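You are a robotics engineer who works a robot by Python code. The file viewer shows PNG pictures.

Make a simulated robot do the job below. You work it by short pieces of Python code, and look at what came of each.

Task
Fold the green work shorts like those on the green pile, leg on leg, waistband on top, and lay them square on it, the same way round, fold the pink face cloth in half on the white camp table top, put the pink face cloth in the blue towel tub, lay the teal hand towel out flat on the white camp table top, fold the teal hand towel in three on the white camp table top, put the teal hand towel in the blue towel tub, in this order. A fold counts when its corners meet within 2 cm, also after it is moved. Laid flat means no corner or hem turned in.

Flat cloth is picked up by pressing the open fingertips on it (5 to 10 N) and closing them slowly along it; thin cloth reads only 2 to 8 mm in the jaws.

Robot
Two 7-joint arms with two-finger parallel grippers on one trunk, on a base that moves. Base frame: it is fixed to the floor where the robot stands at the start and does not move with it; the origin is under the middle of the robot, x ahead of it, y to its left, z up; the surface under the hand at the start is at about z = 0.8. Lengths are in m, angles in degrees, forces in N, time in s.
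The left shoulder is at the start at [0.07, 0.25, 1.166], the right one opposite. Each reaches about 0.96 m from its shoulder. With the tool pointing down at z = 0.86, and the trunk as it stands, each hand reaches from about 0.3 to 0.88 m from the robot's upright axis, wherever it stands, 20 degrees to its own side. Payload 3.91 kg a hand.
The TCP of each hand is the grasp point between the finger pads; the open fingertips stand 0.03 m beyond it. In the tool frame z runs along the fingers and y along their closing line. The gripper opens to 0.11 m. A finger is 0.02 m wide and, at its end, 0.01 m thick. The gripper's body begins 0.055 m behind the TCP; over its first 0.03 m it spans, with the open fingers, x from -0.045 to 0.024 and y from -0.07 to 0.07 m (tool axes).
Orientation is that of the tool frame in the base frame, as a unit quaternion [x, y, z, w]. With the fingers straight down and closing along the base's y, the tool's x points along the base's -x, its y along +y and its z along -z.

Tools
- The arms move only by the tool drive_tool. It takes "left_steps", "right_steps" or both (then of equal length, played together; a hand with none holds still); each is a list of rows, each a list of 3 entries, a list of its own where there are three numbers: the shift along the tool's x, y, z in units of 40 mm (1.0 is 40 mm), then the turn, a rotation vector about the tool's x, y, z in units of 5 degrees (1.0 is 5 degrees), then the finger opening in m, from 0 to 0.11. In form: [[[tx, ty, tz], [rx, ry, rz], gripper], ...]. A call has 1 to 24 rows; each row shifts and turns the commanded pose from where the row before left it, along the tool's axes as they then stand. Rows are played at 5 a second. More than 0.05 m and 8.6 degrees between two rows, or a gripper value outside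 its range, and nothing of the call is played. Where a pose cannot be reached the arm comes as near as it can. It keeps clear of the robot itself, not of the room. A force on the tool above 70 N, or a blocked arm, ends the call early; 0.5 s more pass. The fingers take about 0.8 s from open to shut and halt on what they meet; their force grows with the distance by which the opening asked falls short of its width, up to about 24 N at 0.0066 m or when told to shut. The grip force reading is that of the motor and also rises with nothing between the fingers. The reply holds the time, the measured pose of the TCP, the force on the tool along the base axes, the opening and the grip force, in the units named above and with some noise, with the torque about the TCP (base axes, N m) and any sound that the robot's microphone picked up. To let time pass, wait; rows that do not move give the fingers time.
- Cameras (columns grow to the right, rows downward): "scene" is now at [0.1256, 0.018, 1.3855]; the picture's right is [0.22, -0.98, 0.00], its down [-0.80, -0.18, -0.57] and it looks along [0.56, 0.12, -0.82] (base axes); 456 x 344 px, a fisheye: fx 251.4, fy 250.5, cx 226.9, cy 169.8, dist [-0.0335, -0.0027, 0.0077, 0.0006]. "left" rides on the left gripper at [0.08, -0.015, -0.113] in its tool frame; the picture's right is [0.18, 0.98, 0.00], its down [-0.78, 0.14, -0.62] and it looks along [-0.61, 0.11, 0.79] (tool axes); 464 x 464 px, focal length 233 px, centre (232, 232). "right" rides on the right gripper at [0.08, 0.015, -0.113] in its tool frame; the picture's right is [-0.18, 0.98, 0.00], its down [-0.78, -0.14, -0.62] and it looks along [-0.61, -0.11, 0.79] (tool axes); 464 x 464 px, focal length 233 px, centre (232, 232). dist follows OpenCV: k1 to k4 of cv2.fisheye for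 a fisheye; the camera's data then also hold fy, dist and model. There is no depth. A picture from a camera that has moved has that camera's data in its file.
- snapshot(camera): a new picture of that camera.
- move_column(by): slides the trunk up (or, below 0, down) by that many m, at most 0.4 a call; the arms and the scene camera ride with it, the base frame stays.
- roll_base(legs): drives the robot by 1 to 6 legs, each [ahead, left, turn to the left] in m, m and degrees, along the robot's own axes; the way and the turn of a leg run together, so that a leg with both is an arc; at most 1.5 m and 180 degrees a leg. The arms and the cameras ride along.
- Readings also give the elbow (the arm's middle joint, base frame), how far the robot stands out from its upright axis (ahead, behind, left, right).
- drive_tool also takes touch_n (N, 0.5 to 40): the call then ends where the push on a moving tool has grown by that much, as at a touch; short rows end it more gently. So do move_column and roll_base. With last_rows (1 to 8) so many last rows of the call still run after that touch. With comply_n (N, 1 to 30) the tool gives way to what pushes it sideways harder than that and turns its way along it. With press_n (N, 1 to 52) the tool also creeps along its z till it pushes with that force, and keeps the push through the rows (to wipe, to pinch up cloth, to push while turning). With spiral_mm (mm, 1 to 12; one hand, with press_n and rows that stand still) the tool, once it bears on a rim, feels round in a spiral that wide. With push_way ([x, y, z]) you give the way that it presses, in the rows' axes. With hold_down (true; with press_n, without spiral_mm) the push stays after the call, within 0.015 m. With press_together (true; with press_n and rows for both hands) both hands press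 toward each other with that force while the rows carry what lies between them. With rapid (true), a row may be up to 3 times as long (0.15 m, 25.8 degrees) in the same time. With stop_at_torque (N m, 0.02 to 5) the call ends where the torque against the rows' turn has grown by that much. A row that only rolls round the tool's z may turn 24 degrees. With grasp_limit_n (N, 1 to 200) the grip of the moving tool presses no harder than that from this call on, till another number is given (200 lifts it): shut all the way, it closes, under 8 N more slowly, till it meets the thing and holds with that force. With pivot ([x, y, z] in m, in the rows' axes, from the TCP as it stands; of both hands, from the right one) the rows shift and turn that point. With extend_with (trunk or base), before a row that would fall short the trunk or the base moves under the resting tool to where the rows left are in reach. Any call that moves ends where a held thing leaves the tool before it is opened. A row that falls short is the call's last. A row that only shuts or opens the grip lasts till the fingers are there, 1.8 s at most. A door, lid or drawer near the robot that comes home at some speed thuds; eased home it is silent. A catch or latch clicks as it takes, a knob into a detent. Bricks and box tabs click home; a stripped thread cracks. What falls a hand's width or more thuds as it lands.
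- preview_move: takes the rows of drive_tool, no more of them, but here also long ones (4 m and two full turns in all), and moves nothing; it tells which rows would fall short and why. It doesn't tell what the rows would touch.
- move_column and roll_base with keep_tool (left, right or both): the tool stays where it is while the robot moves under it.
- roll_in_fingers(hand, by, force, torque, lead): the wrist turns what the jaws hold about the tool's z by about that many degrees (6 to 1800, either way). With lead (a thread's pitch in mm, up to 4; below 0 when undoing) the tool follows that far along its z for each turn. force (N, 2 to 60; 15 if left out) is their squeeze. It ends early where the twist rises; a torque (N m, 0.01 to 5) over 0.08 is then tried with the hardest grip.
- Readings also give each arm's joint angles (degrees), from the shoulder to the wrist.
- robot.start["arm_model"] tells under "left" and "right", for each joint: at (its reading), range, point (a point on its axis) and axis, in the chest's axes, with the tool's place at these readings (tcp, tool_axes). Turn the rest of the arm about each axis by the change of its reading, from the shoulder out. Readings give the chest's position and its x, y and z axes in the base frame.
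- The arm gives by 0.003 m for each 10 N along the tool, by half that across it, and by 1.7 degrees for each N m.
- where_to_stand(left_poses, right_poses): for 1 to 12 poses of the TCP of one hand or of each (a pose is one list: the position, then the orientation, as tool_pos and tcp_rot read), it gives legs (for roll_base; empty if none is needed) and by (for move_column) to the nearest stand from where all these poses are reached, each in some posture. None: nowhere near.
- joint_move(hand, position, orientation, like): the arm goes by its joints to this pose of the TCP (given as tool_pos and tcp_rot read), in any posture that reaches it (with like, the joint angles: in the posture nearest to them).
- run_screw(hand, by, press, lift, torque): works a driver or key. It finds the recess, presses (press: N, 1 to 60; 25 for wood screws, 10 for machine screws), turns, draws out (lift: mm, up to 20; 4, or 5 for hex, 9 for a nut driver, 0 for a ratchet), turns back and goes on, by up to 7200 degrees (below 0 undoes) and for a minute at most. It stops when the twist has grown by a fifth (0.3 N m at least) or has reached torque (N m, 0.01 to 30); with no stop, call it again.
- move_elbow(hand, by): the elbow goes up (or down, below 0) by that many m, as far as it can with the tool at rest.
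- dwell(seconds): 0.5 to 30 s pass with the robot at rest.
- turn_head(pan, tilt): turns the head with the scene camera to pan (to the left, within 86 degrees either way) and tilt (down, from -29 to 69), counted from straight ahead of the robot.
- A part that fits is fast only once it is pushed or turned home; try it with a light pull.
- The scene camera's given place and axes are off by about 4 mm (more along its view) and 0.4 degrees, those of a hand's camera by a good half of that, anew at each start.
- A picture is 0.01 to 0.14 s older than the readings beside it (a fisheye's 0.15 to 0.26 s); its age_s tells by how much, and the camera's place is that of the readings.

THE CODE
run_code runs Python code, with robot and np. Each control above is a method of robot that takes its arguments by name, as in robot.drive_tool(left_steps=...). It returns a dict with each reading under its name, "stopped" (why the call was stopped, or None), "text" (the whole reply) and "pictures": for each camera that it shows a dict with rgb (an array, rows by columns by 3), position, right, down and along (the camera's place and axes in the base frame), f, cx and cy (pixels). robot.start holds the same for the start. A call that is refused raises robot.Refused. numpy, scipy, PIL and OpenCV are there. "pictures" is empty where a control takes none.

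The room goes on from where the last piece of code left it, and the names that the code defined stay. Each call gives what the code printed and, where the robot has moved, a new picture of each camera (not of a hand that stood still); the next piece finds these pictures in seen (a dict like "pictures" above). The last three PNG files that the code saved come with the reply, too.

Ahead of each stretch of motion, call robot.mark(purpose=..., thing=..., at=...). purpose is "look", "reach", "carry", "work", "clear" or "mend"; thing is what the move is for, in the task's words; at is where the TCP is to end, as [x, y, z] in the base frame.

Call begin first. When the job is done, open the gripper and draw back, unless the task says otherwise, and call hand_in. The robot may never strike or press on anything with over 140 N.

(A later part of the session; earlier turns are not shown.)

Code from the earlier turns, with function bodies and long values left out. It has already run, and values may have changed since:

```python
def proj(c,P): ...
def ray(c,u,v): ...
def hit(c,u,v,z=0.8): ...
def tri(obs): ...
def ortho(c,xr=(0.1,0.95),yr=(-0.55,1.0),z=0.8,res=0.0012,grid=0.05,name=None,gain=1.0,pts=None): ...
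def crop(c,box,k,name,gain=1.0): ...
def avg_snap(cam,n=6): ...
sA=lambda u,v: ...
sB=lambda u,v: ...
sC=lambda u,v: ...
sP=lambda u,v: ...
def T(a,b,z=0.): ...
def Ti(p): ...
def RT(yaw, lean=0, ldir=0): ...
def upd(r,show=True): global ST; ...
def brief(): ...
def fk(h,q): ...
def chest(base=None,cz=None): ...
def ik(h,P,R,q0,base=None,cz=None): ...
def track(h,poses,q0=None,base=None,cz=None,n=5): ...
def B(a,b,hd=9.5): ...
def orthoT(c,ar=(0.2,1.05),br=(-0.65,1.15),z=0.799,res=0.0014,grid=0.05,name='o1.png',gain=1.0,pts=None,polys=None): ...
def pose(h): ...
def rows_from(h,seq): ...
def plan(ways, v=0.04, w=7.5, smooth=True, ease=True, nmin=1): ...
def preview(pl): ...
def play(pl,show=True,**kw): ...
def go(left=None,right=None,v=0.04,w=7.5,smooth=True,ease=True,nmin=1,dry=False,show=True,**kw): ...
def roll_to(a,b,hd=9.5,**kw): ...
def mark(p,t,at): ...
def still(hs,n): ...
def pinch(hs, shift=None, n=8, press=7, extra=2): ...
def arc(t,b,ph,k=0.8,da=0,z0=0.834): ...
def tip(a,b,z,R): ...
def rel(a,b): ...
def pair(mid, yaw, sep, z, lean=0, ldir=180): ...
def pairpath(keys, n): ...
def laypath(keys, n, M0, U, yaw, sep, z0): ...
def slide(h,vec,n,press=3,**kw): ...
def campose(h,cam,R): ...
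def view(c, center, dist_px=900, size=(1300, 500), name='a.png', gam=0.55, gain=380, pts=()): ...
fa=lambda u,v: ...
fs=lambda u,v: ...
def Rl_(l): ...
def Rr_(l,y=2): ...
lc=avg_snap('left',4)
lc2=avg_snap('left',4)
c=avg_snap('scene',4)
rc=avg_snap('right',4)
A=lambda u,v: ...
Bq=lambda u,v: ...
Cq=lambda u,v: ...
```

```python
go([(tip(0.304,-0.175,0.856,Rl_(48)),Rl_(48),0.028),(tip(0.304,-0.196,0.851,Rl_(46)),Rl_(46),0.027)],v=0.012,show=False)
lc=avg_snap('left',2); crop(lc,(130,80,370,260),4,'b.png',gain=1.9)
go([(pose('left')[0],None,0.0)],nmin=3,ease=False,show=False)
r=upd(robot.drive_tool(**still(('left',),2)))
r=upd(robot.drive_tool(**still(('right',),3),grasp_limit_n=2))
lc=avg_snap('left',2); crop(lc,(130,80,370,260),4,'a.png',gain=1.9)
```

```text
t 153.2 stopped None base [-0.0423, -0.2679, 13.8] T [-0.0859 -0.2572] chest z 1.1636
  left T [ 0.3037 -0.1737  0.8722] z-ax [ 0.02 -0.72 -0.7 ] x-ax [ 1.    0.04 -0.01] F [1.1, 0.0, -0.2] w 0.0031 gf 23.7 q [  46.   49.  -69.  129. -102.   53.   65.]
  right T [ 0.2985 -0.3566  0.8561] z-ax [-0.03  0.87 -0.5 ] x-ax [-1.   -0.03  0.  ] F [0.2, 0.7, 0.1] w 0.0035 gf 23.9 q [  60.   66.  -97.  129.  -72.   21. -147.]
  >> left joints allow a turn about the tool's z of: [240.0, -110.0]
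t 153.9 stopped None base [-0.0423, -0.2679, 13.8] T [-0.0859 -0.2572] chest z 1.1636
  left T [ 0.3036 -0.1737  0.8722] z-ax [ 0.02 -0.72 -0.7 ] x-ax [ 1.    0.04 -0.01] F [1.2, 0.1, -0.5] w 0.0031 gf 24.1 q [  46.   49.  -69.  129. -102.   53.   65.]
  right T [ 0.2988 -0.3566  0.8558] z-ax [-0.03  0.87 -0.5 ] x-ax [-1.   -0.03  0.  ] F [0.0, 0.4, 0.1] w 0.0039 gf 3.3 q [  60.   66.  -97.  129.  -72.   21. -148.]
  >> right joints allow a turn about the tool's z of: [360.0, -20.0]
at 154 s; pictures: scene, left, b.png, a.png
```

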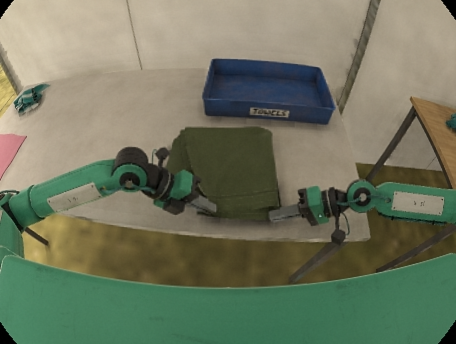

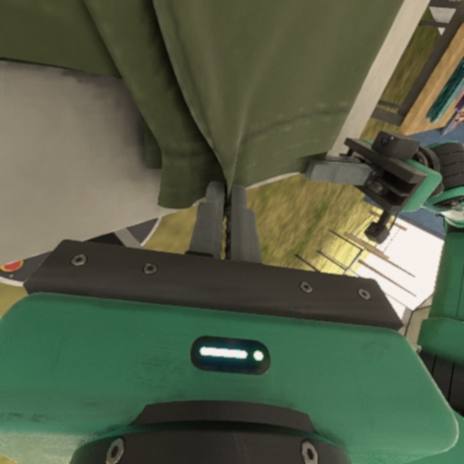

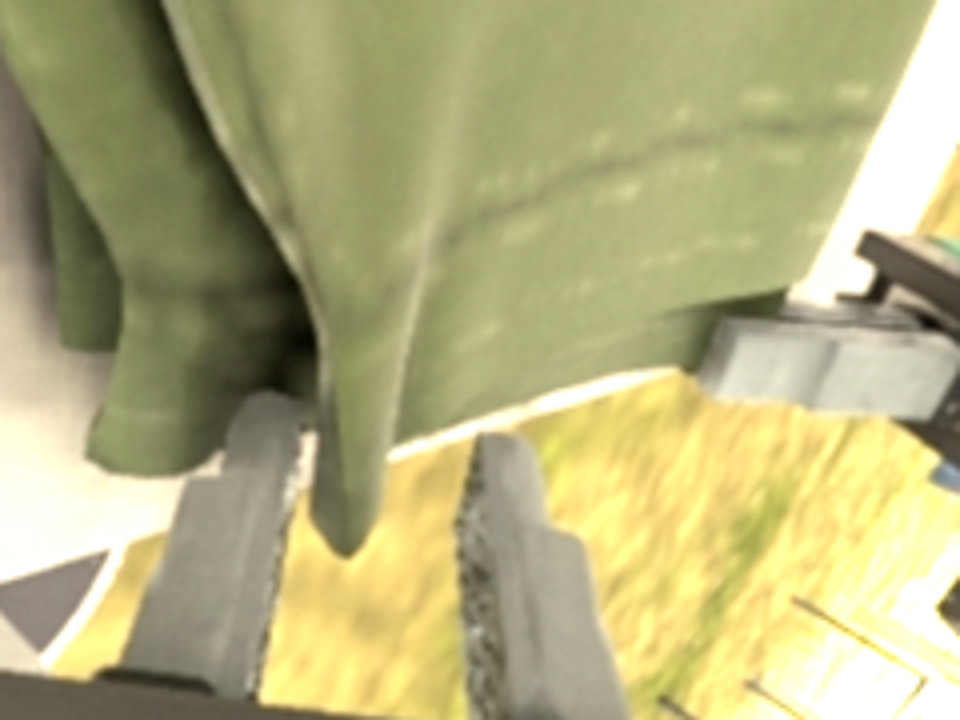

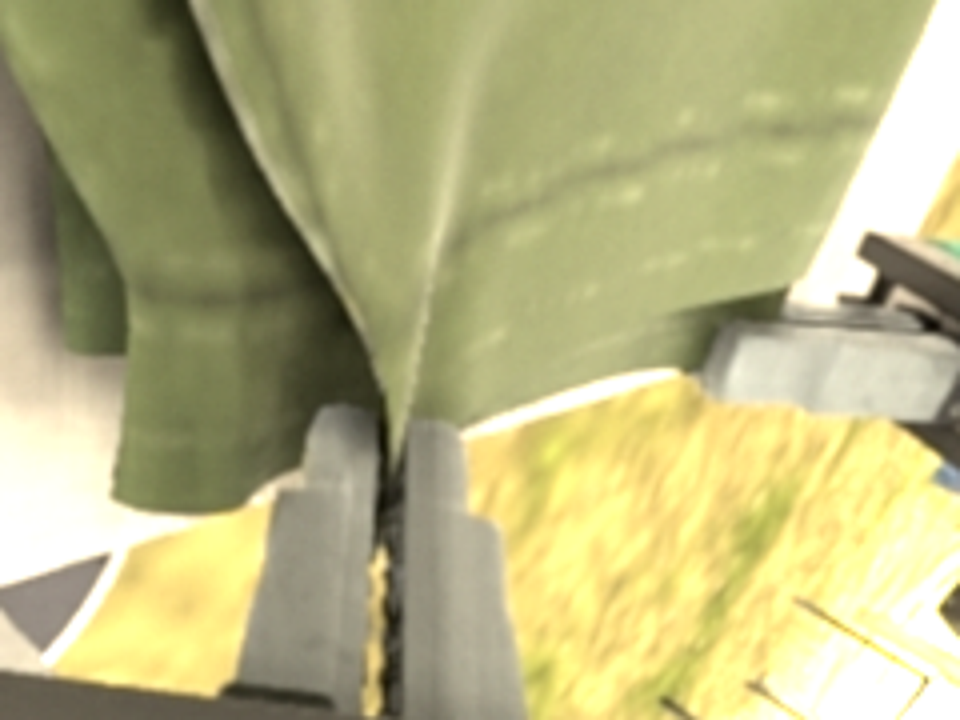

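```python
mark('mend','green work shorts',T(0.308,-0.135,0.866))
go([(tip(0.306,-0.18,0.854,Rl_(56)),Rl_(56),0),(tip(0.308,-0.165,0.853,Rl_(64)),Rl_(64),0)],v=0.005,w=4)
lc=avg_snap('left',3); c=avg_snap('scene',4); rc=avg_snap('right',4)
crop(lc,(130,80,370,260),4,'a.png',gain=1.9); crop(rc,(150,90,370,260),5,'b.png',gain=1.5); crop(c,(150,150,290,230),9,'c.png',gain=2.4)
```

```text
t 156.1 stopped None base [-0.0423, -0.2679, 13.8] T [-0.0859 -0.2572] chest z 1.1633
  left T [ 0.3071 -0.139   0.8665] z-ax [ 0.03 -0.9  -0.44] x-ax [1.   0.04 0.  ] F [1.7, -2.9, -0.7] w 0.0031 gf 24.2 q [ 35.  57. -63. 124. -75.  38.  31.]
  right T [ 0.2986 -0.3561  0.8559] z-ax [-0.03  0.87 -0.5 ] x-ax [-1.   -0.03  0.  ] F [-0.3, 2.3, 0.4] w 0.0039 gf 1.8 q [  60.   66.  -97.  129.  -72.   21. -148.]
  >> left joints allow a turn about the tool's z of: [200.0, -240.0]
at 156 s; pictures: scene, left, a.png, b.png, c.png
```

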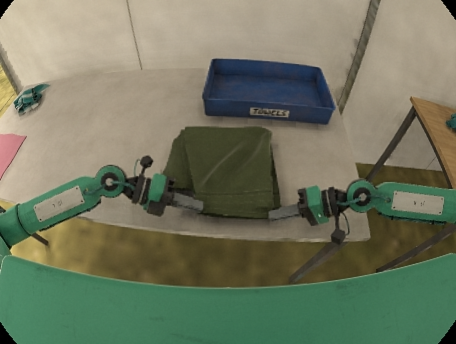

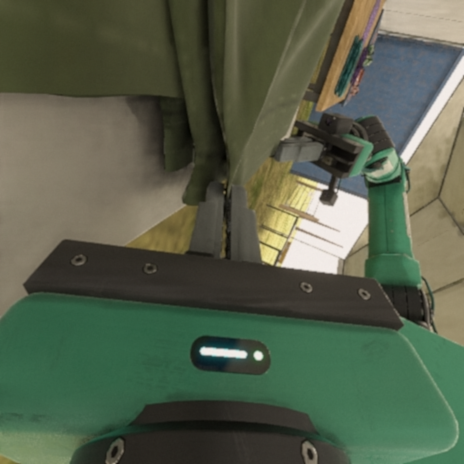

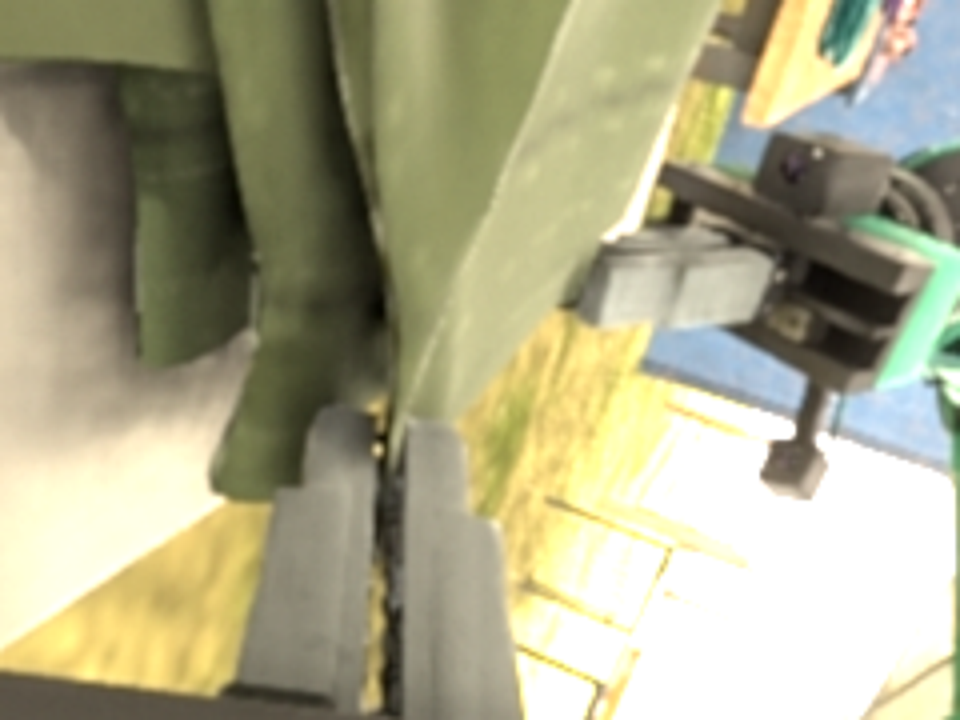

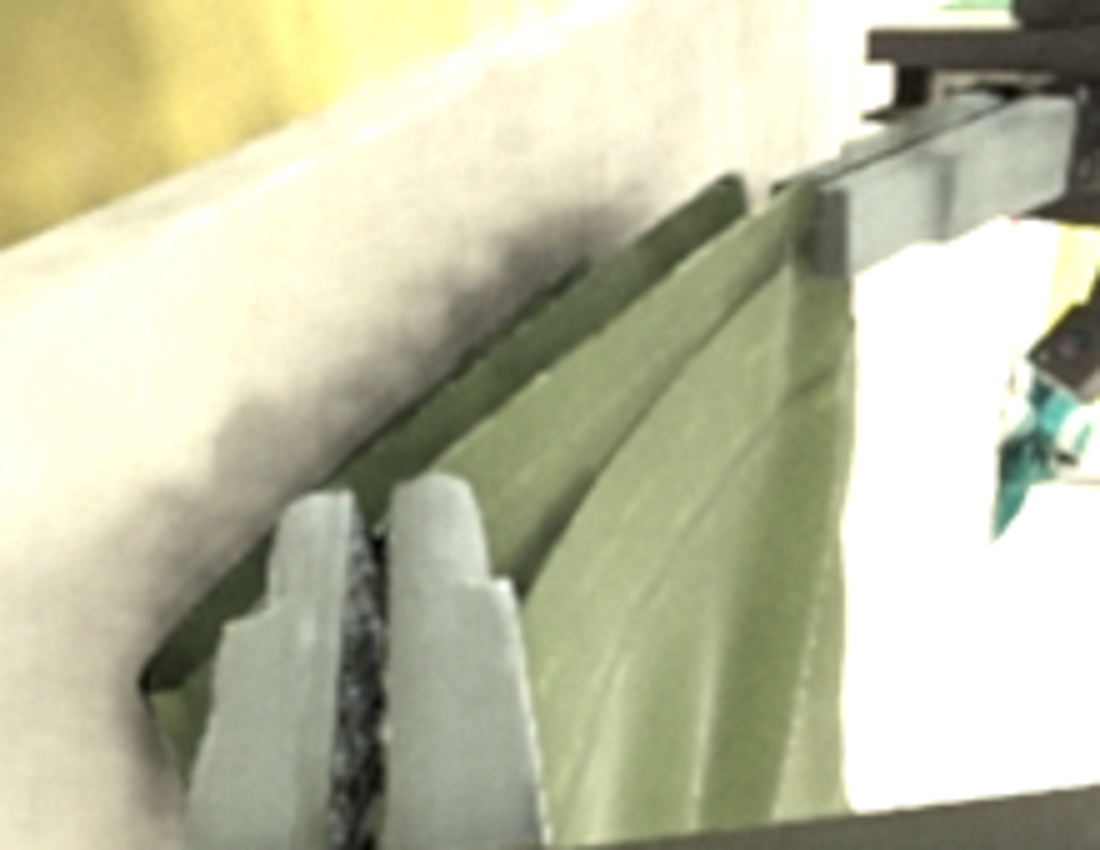

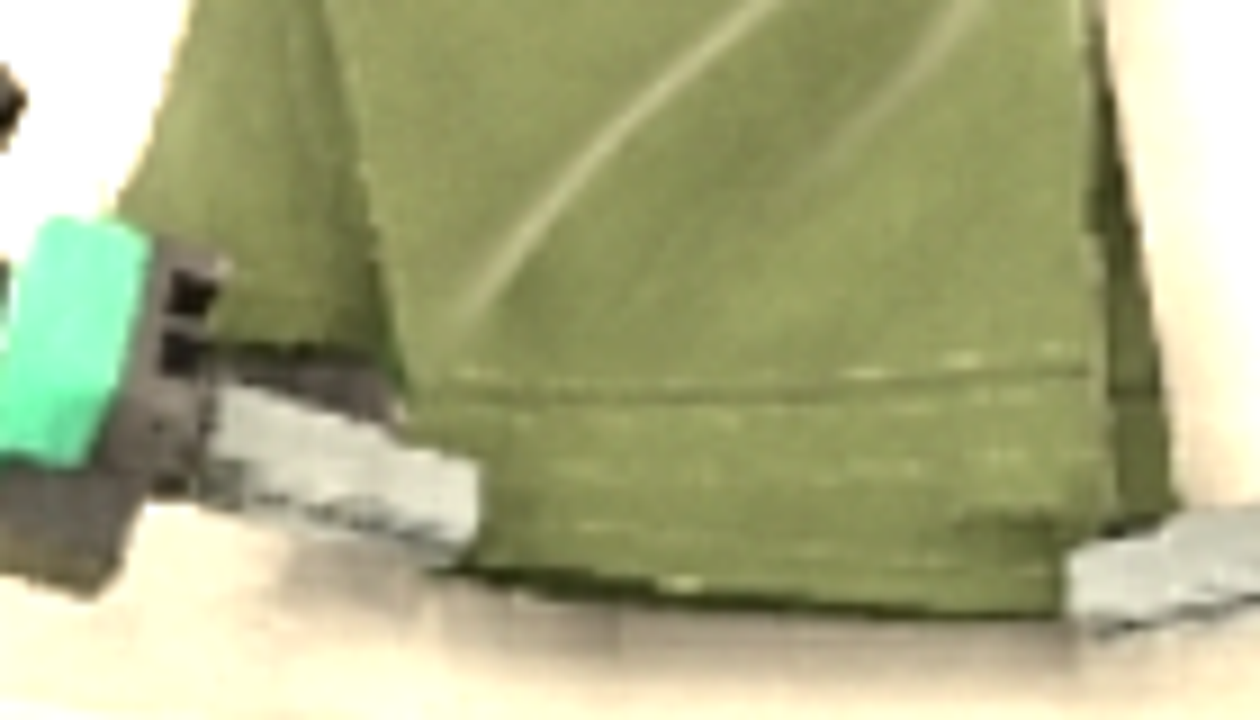

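```python
go([(tip(0.312,-0.160,0.853,Rl_(66)),Rl_(66),0)],v=0.004,nmin=2,ease=False,show=False)
r=upd(robot.drive_tool(**still(('right',),3),grasp_limit_n=200))
mark('clear','green work shorts',T(0.325,-0.135,0.925))
L=[(tip(0.312,-0.161,0.855,Rl_(66)),Rl_(66),0.014),(tip(0.312,-0.13,0.859,Rl_(66)),Rl_(66),0.018),(tip(0.315,-0.12,0.876,Rl_(45)),Rl_(45),0.025),(T(0.322,-0.15,0.925),RT(-178),0.06)]
Rr=[(tip(0.298,-0.331,0.842,Rr_(60)),Rr_(60),0.018),(tip(0.297,-0.362,0.847,Rr_(60)),Rr_(60),0.022),(tip(0.297,-0.375,0.852,Rr_(58)),Rr_(58),0.025),(tip(0.297,-0.385,0.858,Rr_(55)),Rr_(55),0.03)]
go(L,Rr,v=0.014,w=7,ease=False)
lc=avg_snap('left',5); c=avg_snap('scene',4); rc=avg_snap('right',4)
crop(rc,(200,90,370,220),6,'b.png',gain=1.5); crop(c,(150,150,290,230),9,'c.png',gain=2.4)
_=orthoT(lc,ar=(0.26,0.42),br=(-0.38,-0.02),z=0.842,res=0.0003,grid=0.02,name='o3.png',gain=1.8); print(Ti(lc['position']))
```

```text
t 158.5 stopped None base [-0.0423, -0.2679, 13.8] T [-0.0859 -0.2572] chest z 1.1633
  left T [ 0.3103 -0.1314  0.8643] z-ax [ 0.03 -0.91 -0.4 ] x-ax [1.   0.04 0.  ] F [1.7, -0.6, -0.9] w 0.0031 gf 23.8 q [ 33.  58. -61. 122. -70.  39.  26.]
  right T [ 0.2981 -0.3561  0.8559] z-ax [-0.03  0.87 -0.5 ] x-ax [-1.   -0.03  0.  ] F [0.1, 0.2, 0.2] w 0.0 gf 17.3 q [  60.   66.  -97.  129.  -72.   21. -147.]
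  >> right joints allow a turn about the tool's z of: [360.0, -20.0]
t 161.4 stopped None base [-0.0422, -0.2679, 13.8] T [-0.0858 -0.2573] chest z 1.1632
  left T [ 0.3232 -0.1493  0.9259] z-ax [ 0.  0. -1.] x-ax [1.   0.04 0.  ] F [0.9, 0.0, -0.3] w 0.0601 gf 0.1 q [  72.   32.  -79.  126. -102.  100.   89.]
  right T [ 0.299  -0.4104  0.8749] z-ax [-0.03  0.82 -0.57] x-ax [-1.   -0.03 -0.  ] F [-0.1, 0.2, 0.2] w 0.03 gf 0.0 q [  61.   75.  -93.  132.  -70.   29. -149.]
  >> left joints allow a turn about the tool's z of: [260.0, -80.0] | right joints allow a turn about the tool's z of: [350.0, -20.0]
[ 0.4028 -0.1322  1.0391]
at 161 s; pictures: scene, right, left, b.png, c.png, o3.png
```

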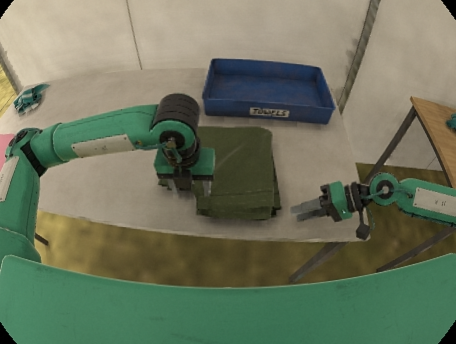

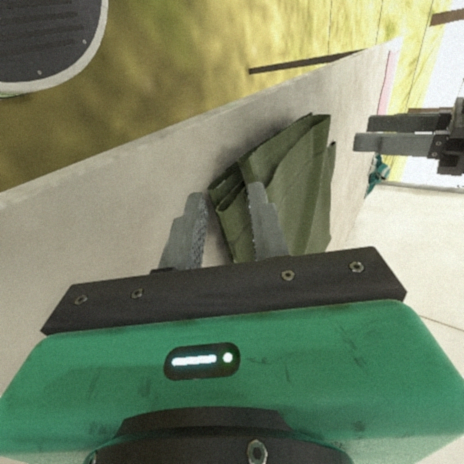

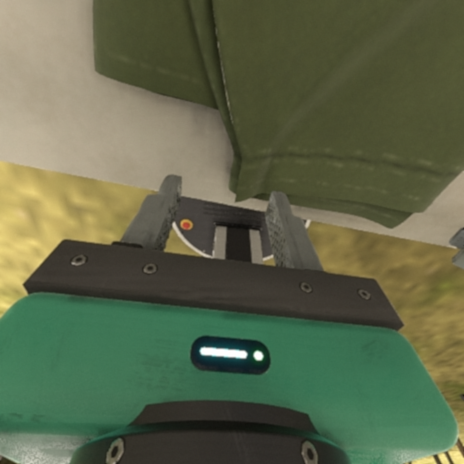

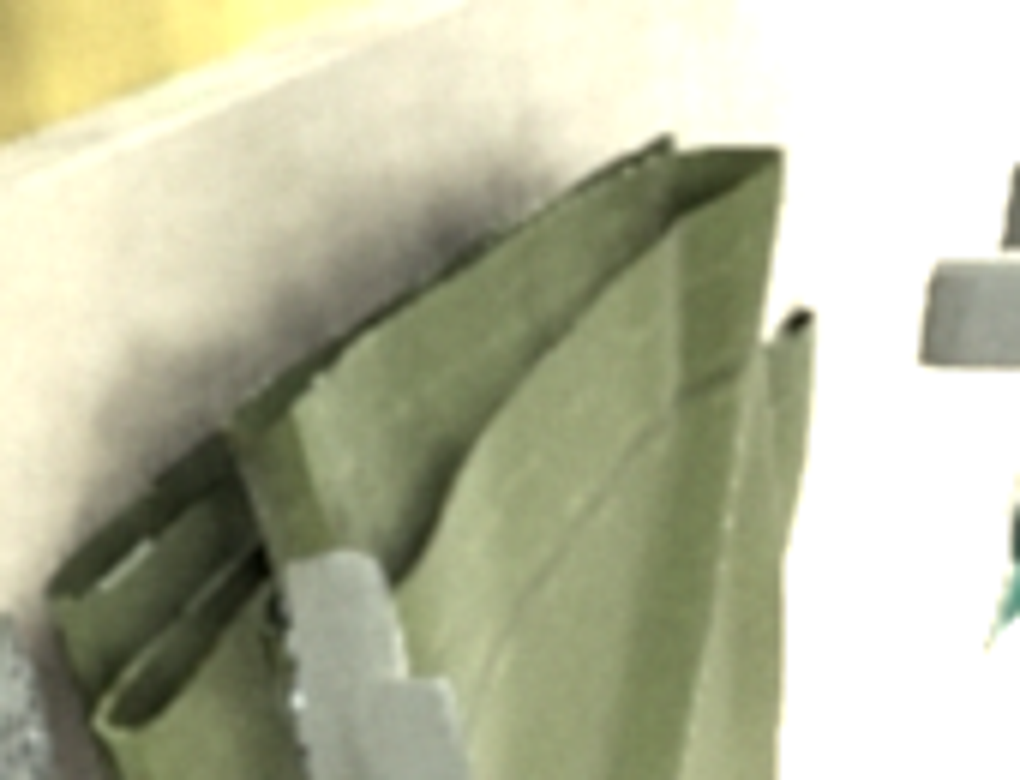

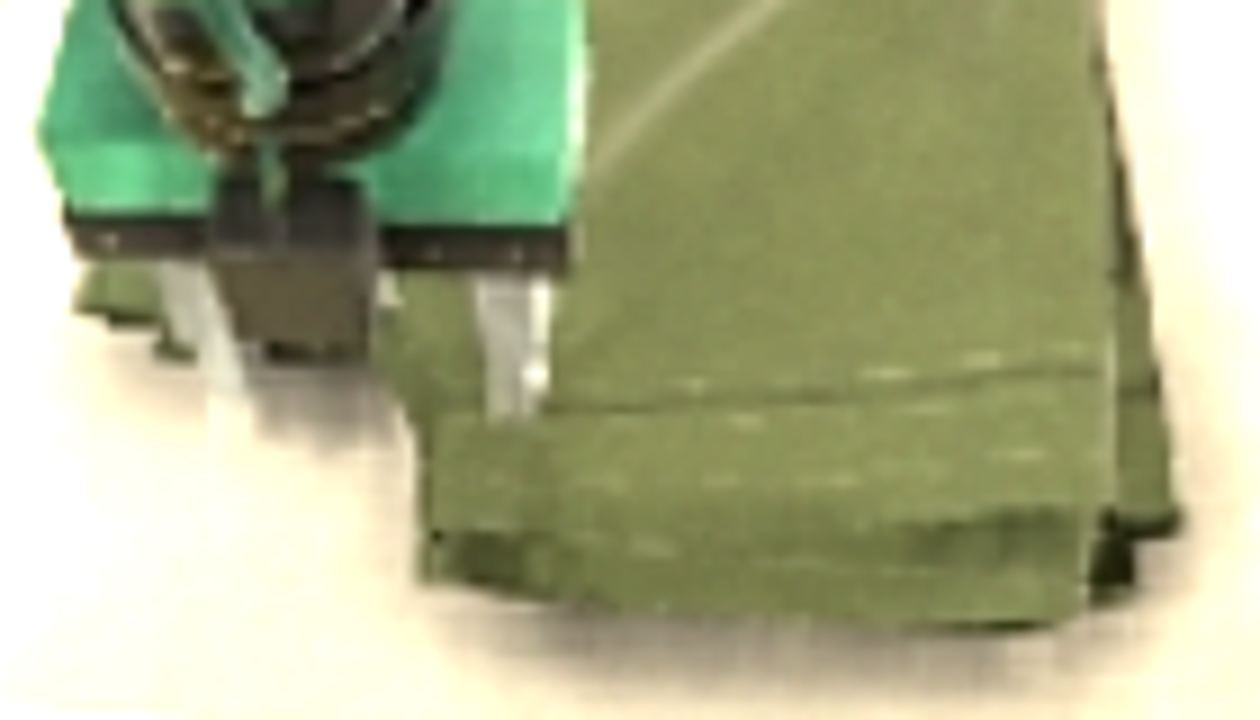

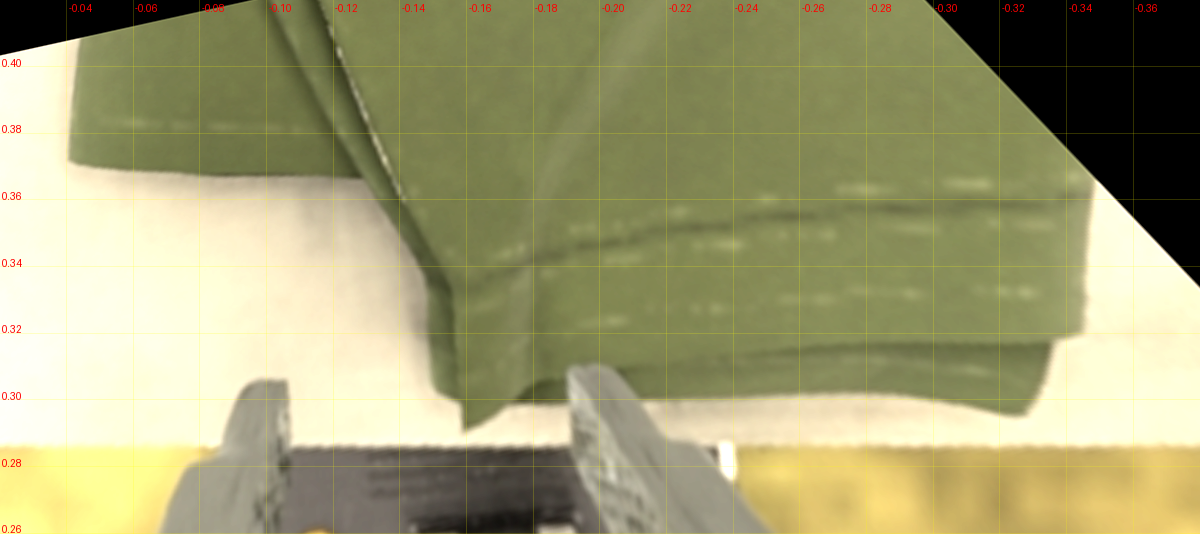

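```python
mark('mend','green work shorts',T(0.301,-0.157,0.85))
go([(T(0.304,-0.160,0.895),RT(-178),0.0)],v=0.012,nmin=4,show=False)
go([(T(0.303,-0.156,0.872),RT(-178),0.0),(T(0.300,-0.158,0.85),RT(-178),0.0)],v=0.006,ease=False,touch_n=6)
rc=avg_snap('right',3); crop(rc,(200,90,370,220),6,'a.png',gain=1.5)
mark('clear','green work shorts',T(0.325,-0.135,0.925))
go([(T(0.300,-0.145,0.875),None,0.0),(T(0.322,-0.14,0.925),RT(-178),0.06)],v=0.018,show=False)
lc=avg_snap('left',5); c=avg_snap('scene',4); rc=avg_snap('right',4)
crop(rc,(200,90,370,220),6,'b.png',gain=1.5); crop(lc,(170,120,330,230),6,'c.png',gain=1.9)
```

```text
t 164.9 stopped None base [-0.0423, -0.2679, 13.8] T [-0.0859 -0.2572] chest z 1.1631
  left T [ 0.2992 -0.1575  0.8509] z-ax [-0.01  0.   -1.  ] x-ax [ 1.    0.03 -0.01] F [-1.0, 0.4, 2.1] w 0.0 gf 18.8 q [  64.   32.  -85.  126. -112.   95.   90.]
  right T [ 0.2987 -0.41    0.8749] z-ax [-0.02  0.82 -0.57] x-ax [-1.   -0.03 -0.  ] F [0.0, 0.1, 0.3] w 0.03 gf 0.1 q [  61.   75.  -93.  132.  -70.   29. -149.]
  >> left joints allow a turn about the tool's z of: [270.0, -90.0]
at 167 s; pictures: scene, left, a.png, b.png, c.png
```

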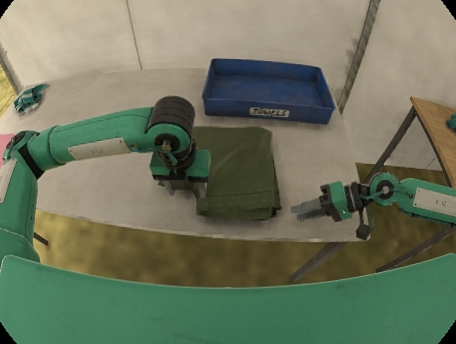

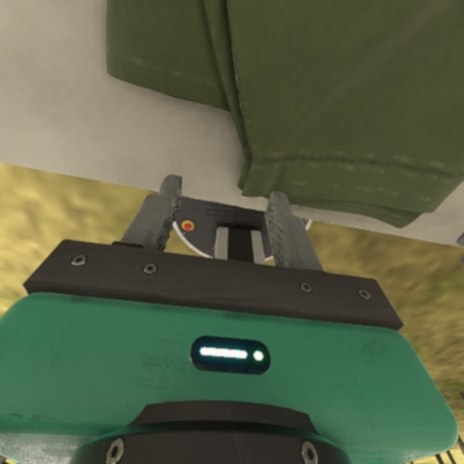

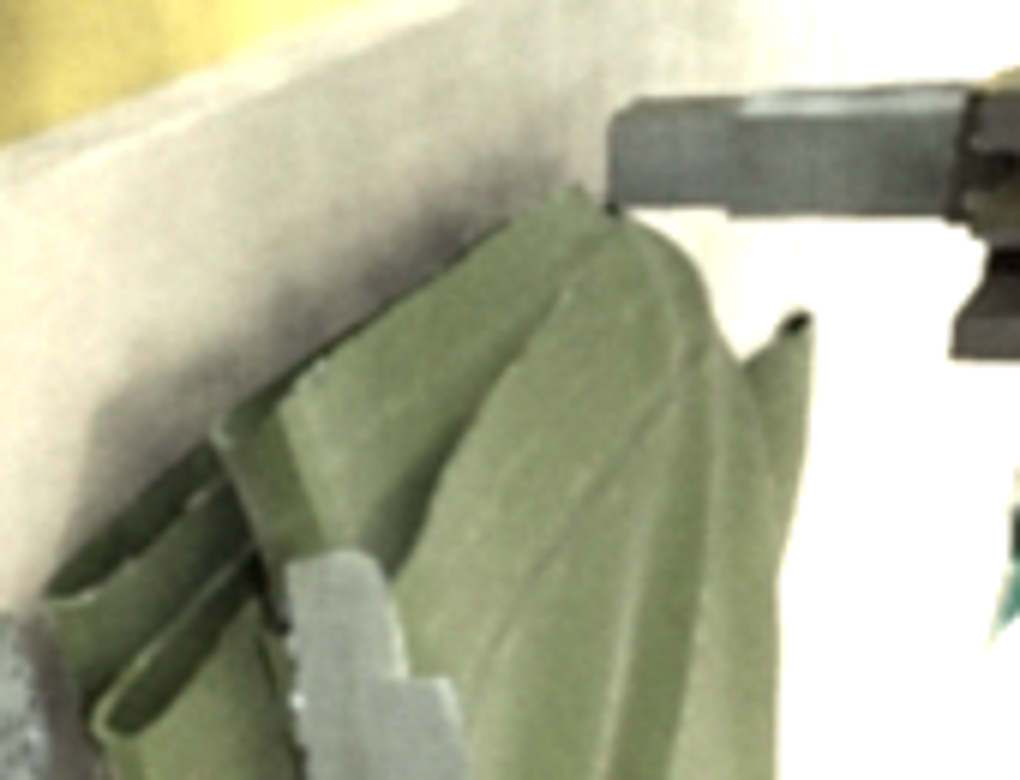

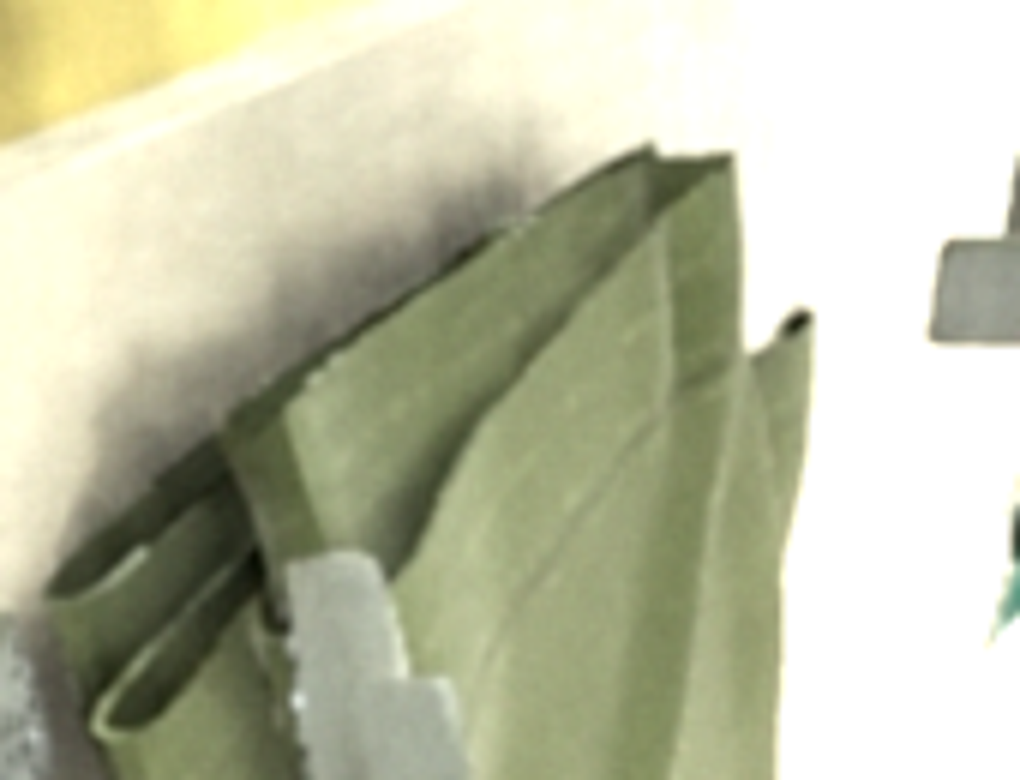

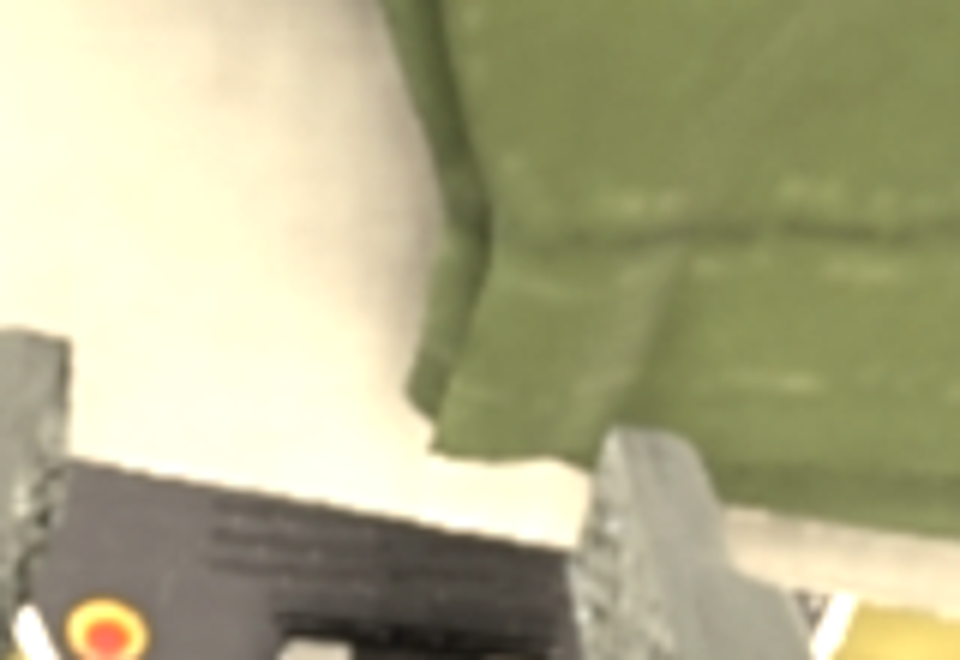

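```python
A=lambda u,v:(lc,170+u/6-.5,120+v/6-.5); Bq=lambda u,v:(rc,200+u/6-.5,90+v/6-.5)
for n,o in dict(L4seam=[A(432,448),Bq(733,153)],L3=[A(408,392),Bq(655,143)],L3b=[A(430,415),Bq(655,143)]).items():
    p,e=tri(o); print(n,Ti(p),e)
for z in (0.815,0.82,0.825,0.83): P=hit(*A(408,392),z); print(z,Ti(P),(proj(rc,P)+.5-[200,90])*6)
crop(c,(180,195,240,225),18,'c.png',gain=2.6)
```

```text
L4seam [ 0.2997 -0.1539  0.8427] [array([-0.2,  0.4]), array([-0.2,  0.3])]
L3 [ 0.2985 -0.1504  0.8234] [array([-0.5,  0.9]), array([-0.4,  0.8])]
L3b [ 0.2968 -0.1549  0.8254] [array([-0.2,  0.3]), array([-0.1,  0.3])]
0.815 [ 0.2956 -0.1519  0.815 ] [615.3112 137.4118]
0.82 [ 0.298  -0.1512  0.82  ] [637.1483 147.0301]
0.825 [ 0.3003 -0.1505  0.825 ] [659.1069 156.7019]
0.83 [ 0.3027 -0.1498  0.83  ] [681.1879 166.4276]
at 167 s; pictures: c.png
```

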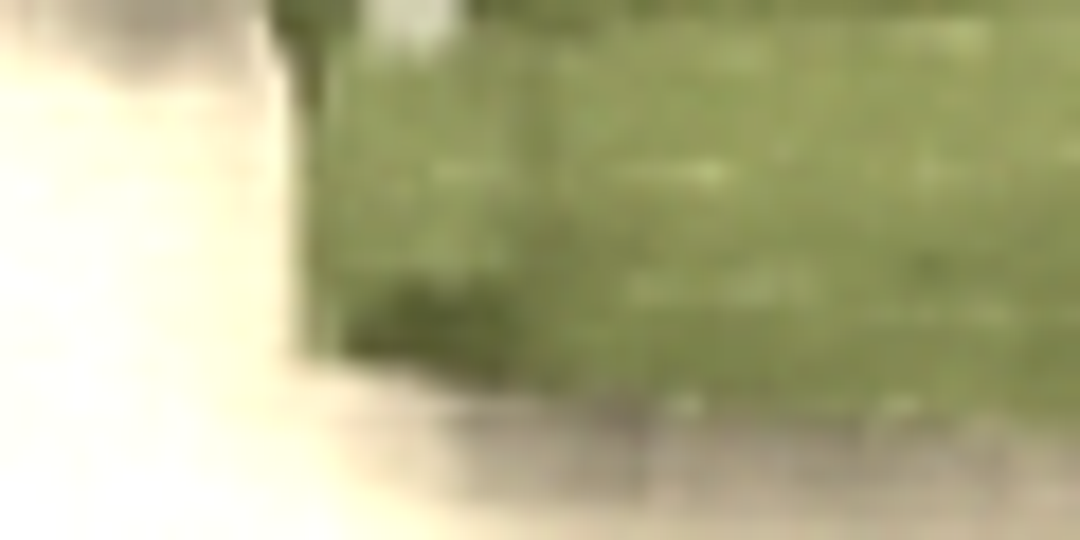

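```python
mark('mend','green work shorts',T(0.30,-0.145,0.852))
W=[(tip(0.31,-0.11,0.875,Rl_(35)),Rl_(35),0.05),(tip(0.301,-0.122,0.842,Rl_(62)),Rl_(62),0.044),(tip(0.300,-0.168,0.8365,Rl_(62)),Rl_(62),0.043)]
p=go(W,dry=True)
if 'every row' in p['text']:
    go(W[:2],v=0.016,w=7,show=False)
    go(W[2:],v=0.008,touch_n=5)
    lc=avg_snap('left',2); crop(lc,(130,80,370,260),4,'a.png',gain=1.9); rc=avg_snap('right',3); crop(rc,(200,90,370,220),6,'b.png',gain=1.5)
```

```text
rows 11 every row is in reach
t 171.4 stopped None base [-0.0423, -0.2679, 13.8] T [-0.0859 -0.2572] chest z 1.1639
  left T [ 0.2985 -0.1411  0.8503] z-ax [ 0.03 -0.88 -0.47] x-ax [ 1.    0.03 -0.  ] F [1.1, -0.2, -0.5] w 0.0437 gf 0.0 q [ 36.  57. -67. 124. -77.  37.  33.]
  right T [ 0.2983 -0.4097  0.875 ] z-ax [-0.02  0.82 -0.57] x-ax [-1.   -0.03 -0.  ] F [0.0, 0.2, 0.1] w 0.03 gf 0.1 q [  61.   75.  -93.  132.  -70.   29. -150.]
  >> left joints allow a turn about the tool's z of: [200.0, -250.0]
at 171 s; pictures: scene, left, a.png, b.png
```

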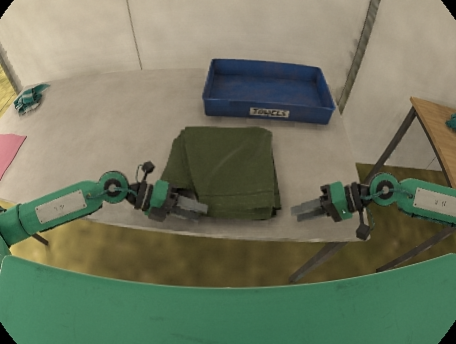

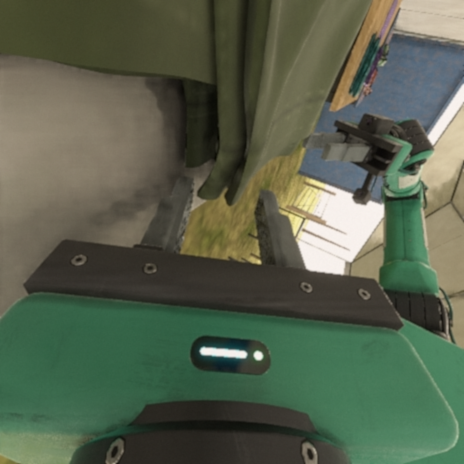

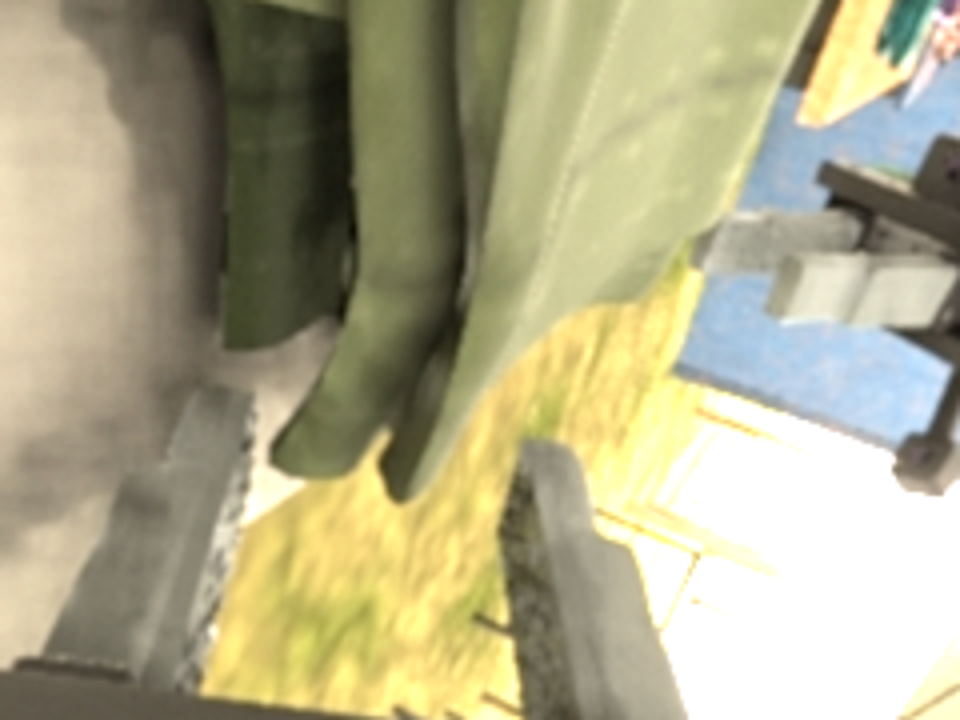

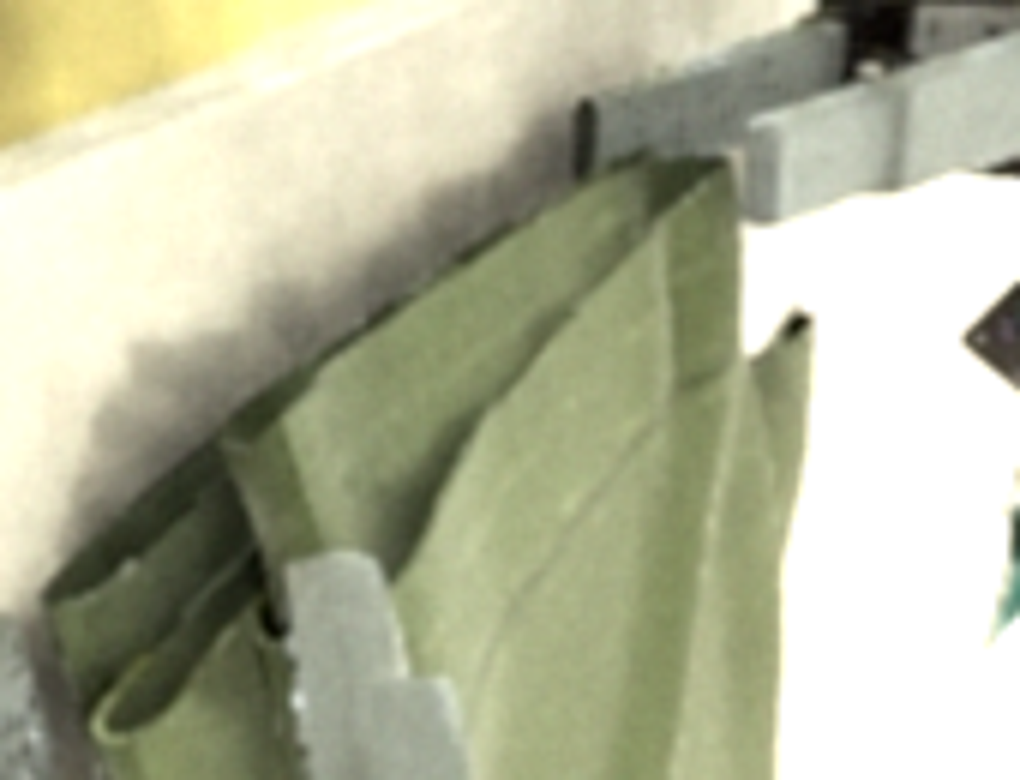

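```python
go([(tip(0.300,-0.174,0.838,Rl_(64)),Rl_(64),0.0)],nmin=4,ease=False,show=False)
r=upd(robot.drive_tool(**still(('left',),2)))
go([(tip(0.300,-0.173,0.837,Rl_(64)),Rl_(64),0.03)],nmin=3,ease=False,show=False)
lc=avg_snap('left',3); crop(lc,(130,80,370,260),4,'a.png',gain=1.9)
mark('clear','green work shorts',T(0.30,-0.11,0.86))
go([(tip(0.300,-0.135,0.843,Rl_(64)),Rl_(64),0.036)],v=0.014,show=False)
lc=avg_snap('left',4); crop(lc,(130,80,370,260),4,'c.png',gain=1.9); rc=avg_snap('right',3); crop(rc,(200,90,370,220),6,'b.png',gain=1.5)
```

```text
t 173.1 stopped None base [-0.0423, -0.2679, 13.8] T [-0.0859 -0.2572] chest z 1.1639
  left T [ 0.299  -0.1472  0.8515] z-ax [ 0.03 -0.9  -0.44] x-ax [ 1.    0.04 -0.  ] F [0.7, 0.3, -0.3] w 0.0047 gf 23.8 q [ 36.  57. -67. 124. -76.  36.  32.]
  right T [ 0.2983 -0.4099  0.875 ] z-ax [-0.02  0.82 -0.57] x-ax [-1.   -0.03 -0.  ] F [0.0, 0.3, 0.1] w 0.03 gf 0.0 q [  61.   75.  -93.  132.  -70.   29. -150.]
  >> left joints allow a turn about the tool's z of: [200.0, -250.0]
at 175 s; pictures: scene, left, a.png, c.png, b.png
```

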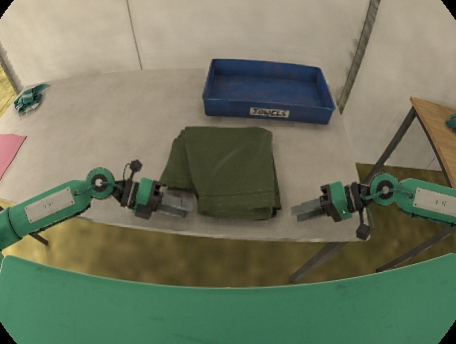

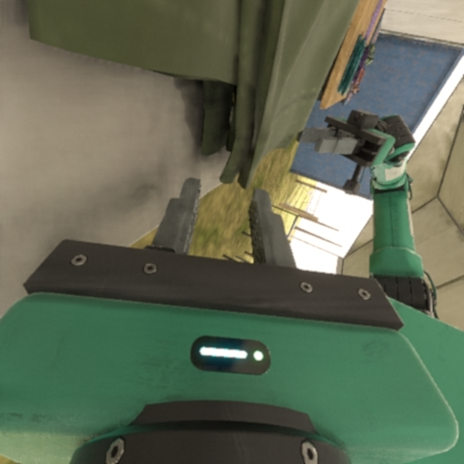

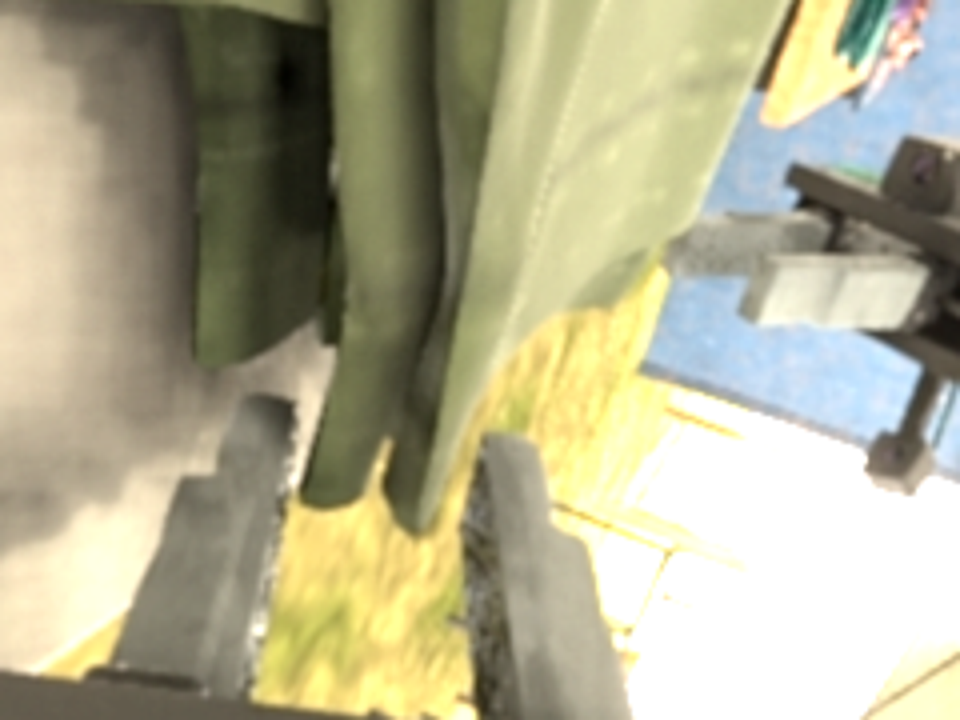

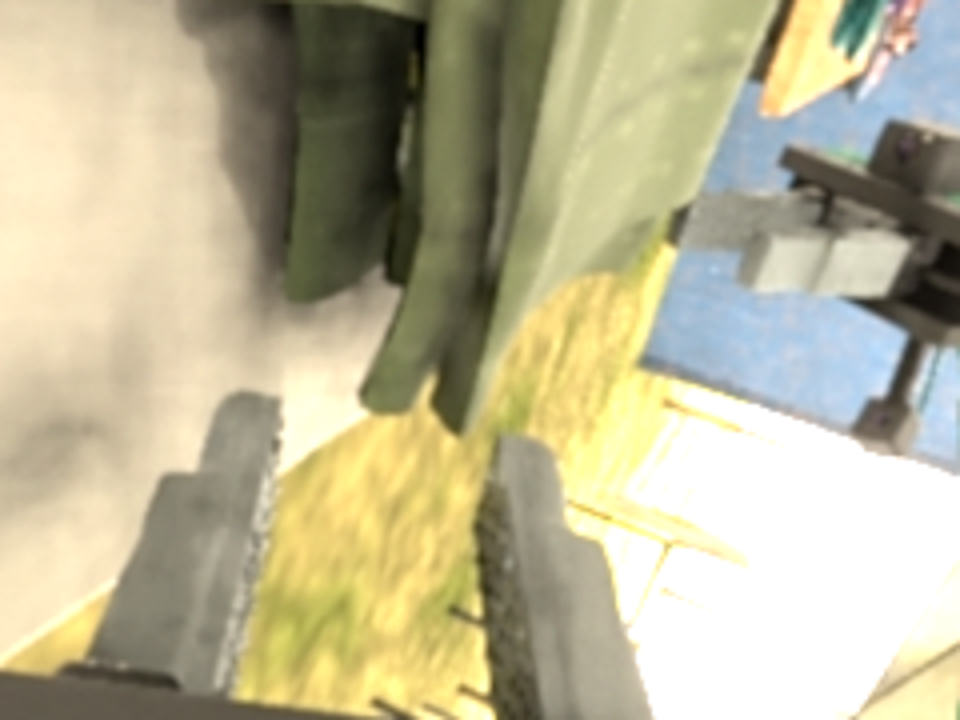

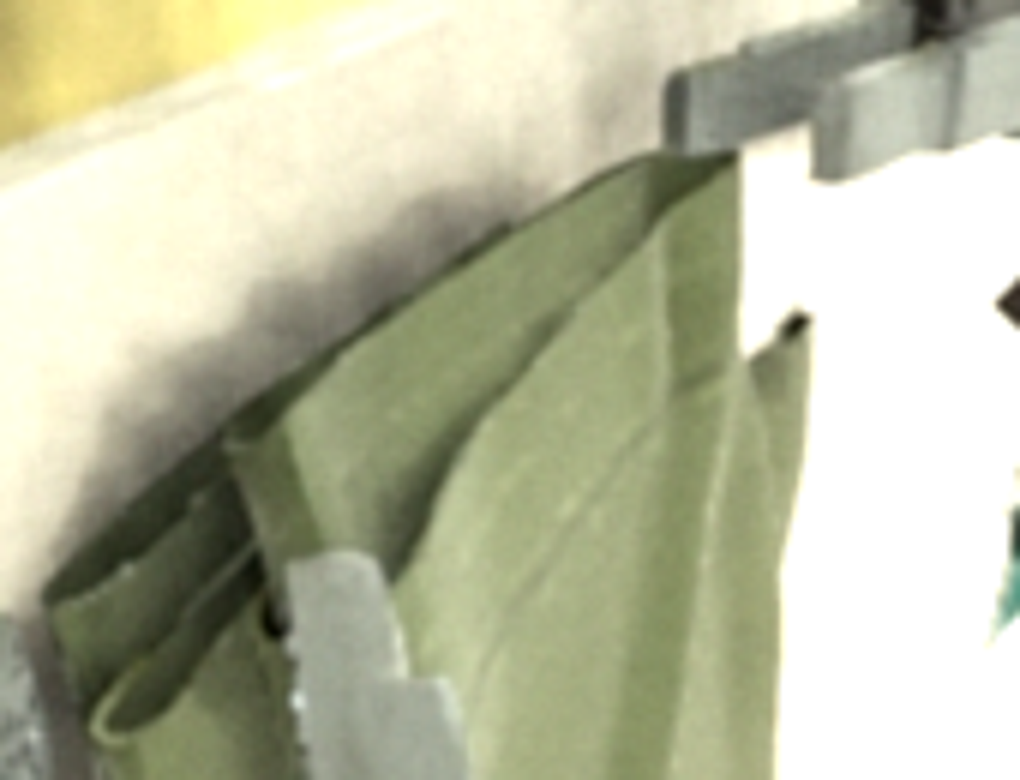

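```python
mark('mend','green work shorts',T(0.49,-0.052,0.866))
L=[(T(0.31,-0.095,0.895),Rl_(45),0.02),(T(0.40,-0.06,0.92),Rl_(15),0.0),(T(0.478,-0.052,0.905),RT(-178),0.0)]
Rr=[(T(0.305,-0.42,0.905),Rr_(42),0.035),(T(0.34,-0.41,0.96),RT(-40,15,92),0.045),(T(0.39,-0.40,0.99),RT(-85.7),0.05)]
p=go(L,Rr,dry=True)
if 'every row' in p['text']:
    go(L,Rr,v=0.03)
    lc=avg_snap('left',5); c=avg_snap('scene',4)
    _=orthoT(lc,ar=(0.33,0.60),br=(-0.2,0.02),z=0.838,res=0.0003,grid=0.02,name='o3.png',gain=1.9); crop(lc,(140,0,340,240),4,'a.png',gain=1.9)
```

```text
rows 17 every row is in reach
t 179.7 stopped None base [-0.0423, -0.2679, 13.8] T [-0.0859 -0.2572] chest z 1.1636
  left T [ 0.4787 -0.0526  0.904 ] z-ax [-0. -0. -1.] x-ax [ 1.    0.03 -0.  ] F [0.8, 0.0, -0.7] w 0.0 gf 18.8 q [  74.   38.  -78.  102. -102.   93.   59.]
  right T [ 0.3914 -0.3992  0.9895] z-ax [-0.  0. -1.] x-ax [-0.08  1.    0.  ] F [-0.1, 0.0, 0.3] w 0.048 gf 0.1 q [ 94.  47. -92. 124. -87.  90. -14.]
  >> left joints allow a turn about the tool's z of: [230.0, -110.0] | right joints allow a turn about the tool's z of: [180.0, -150.0]
at 180 s; pictures: scene, right, left, o3.png, a.png
```

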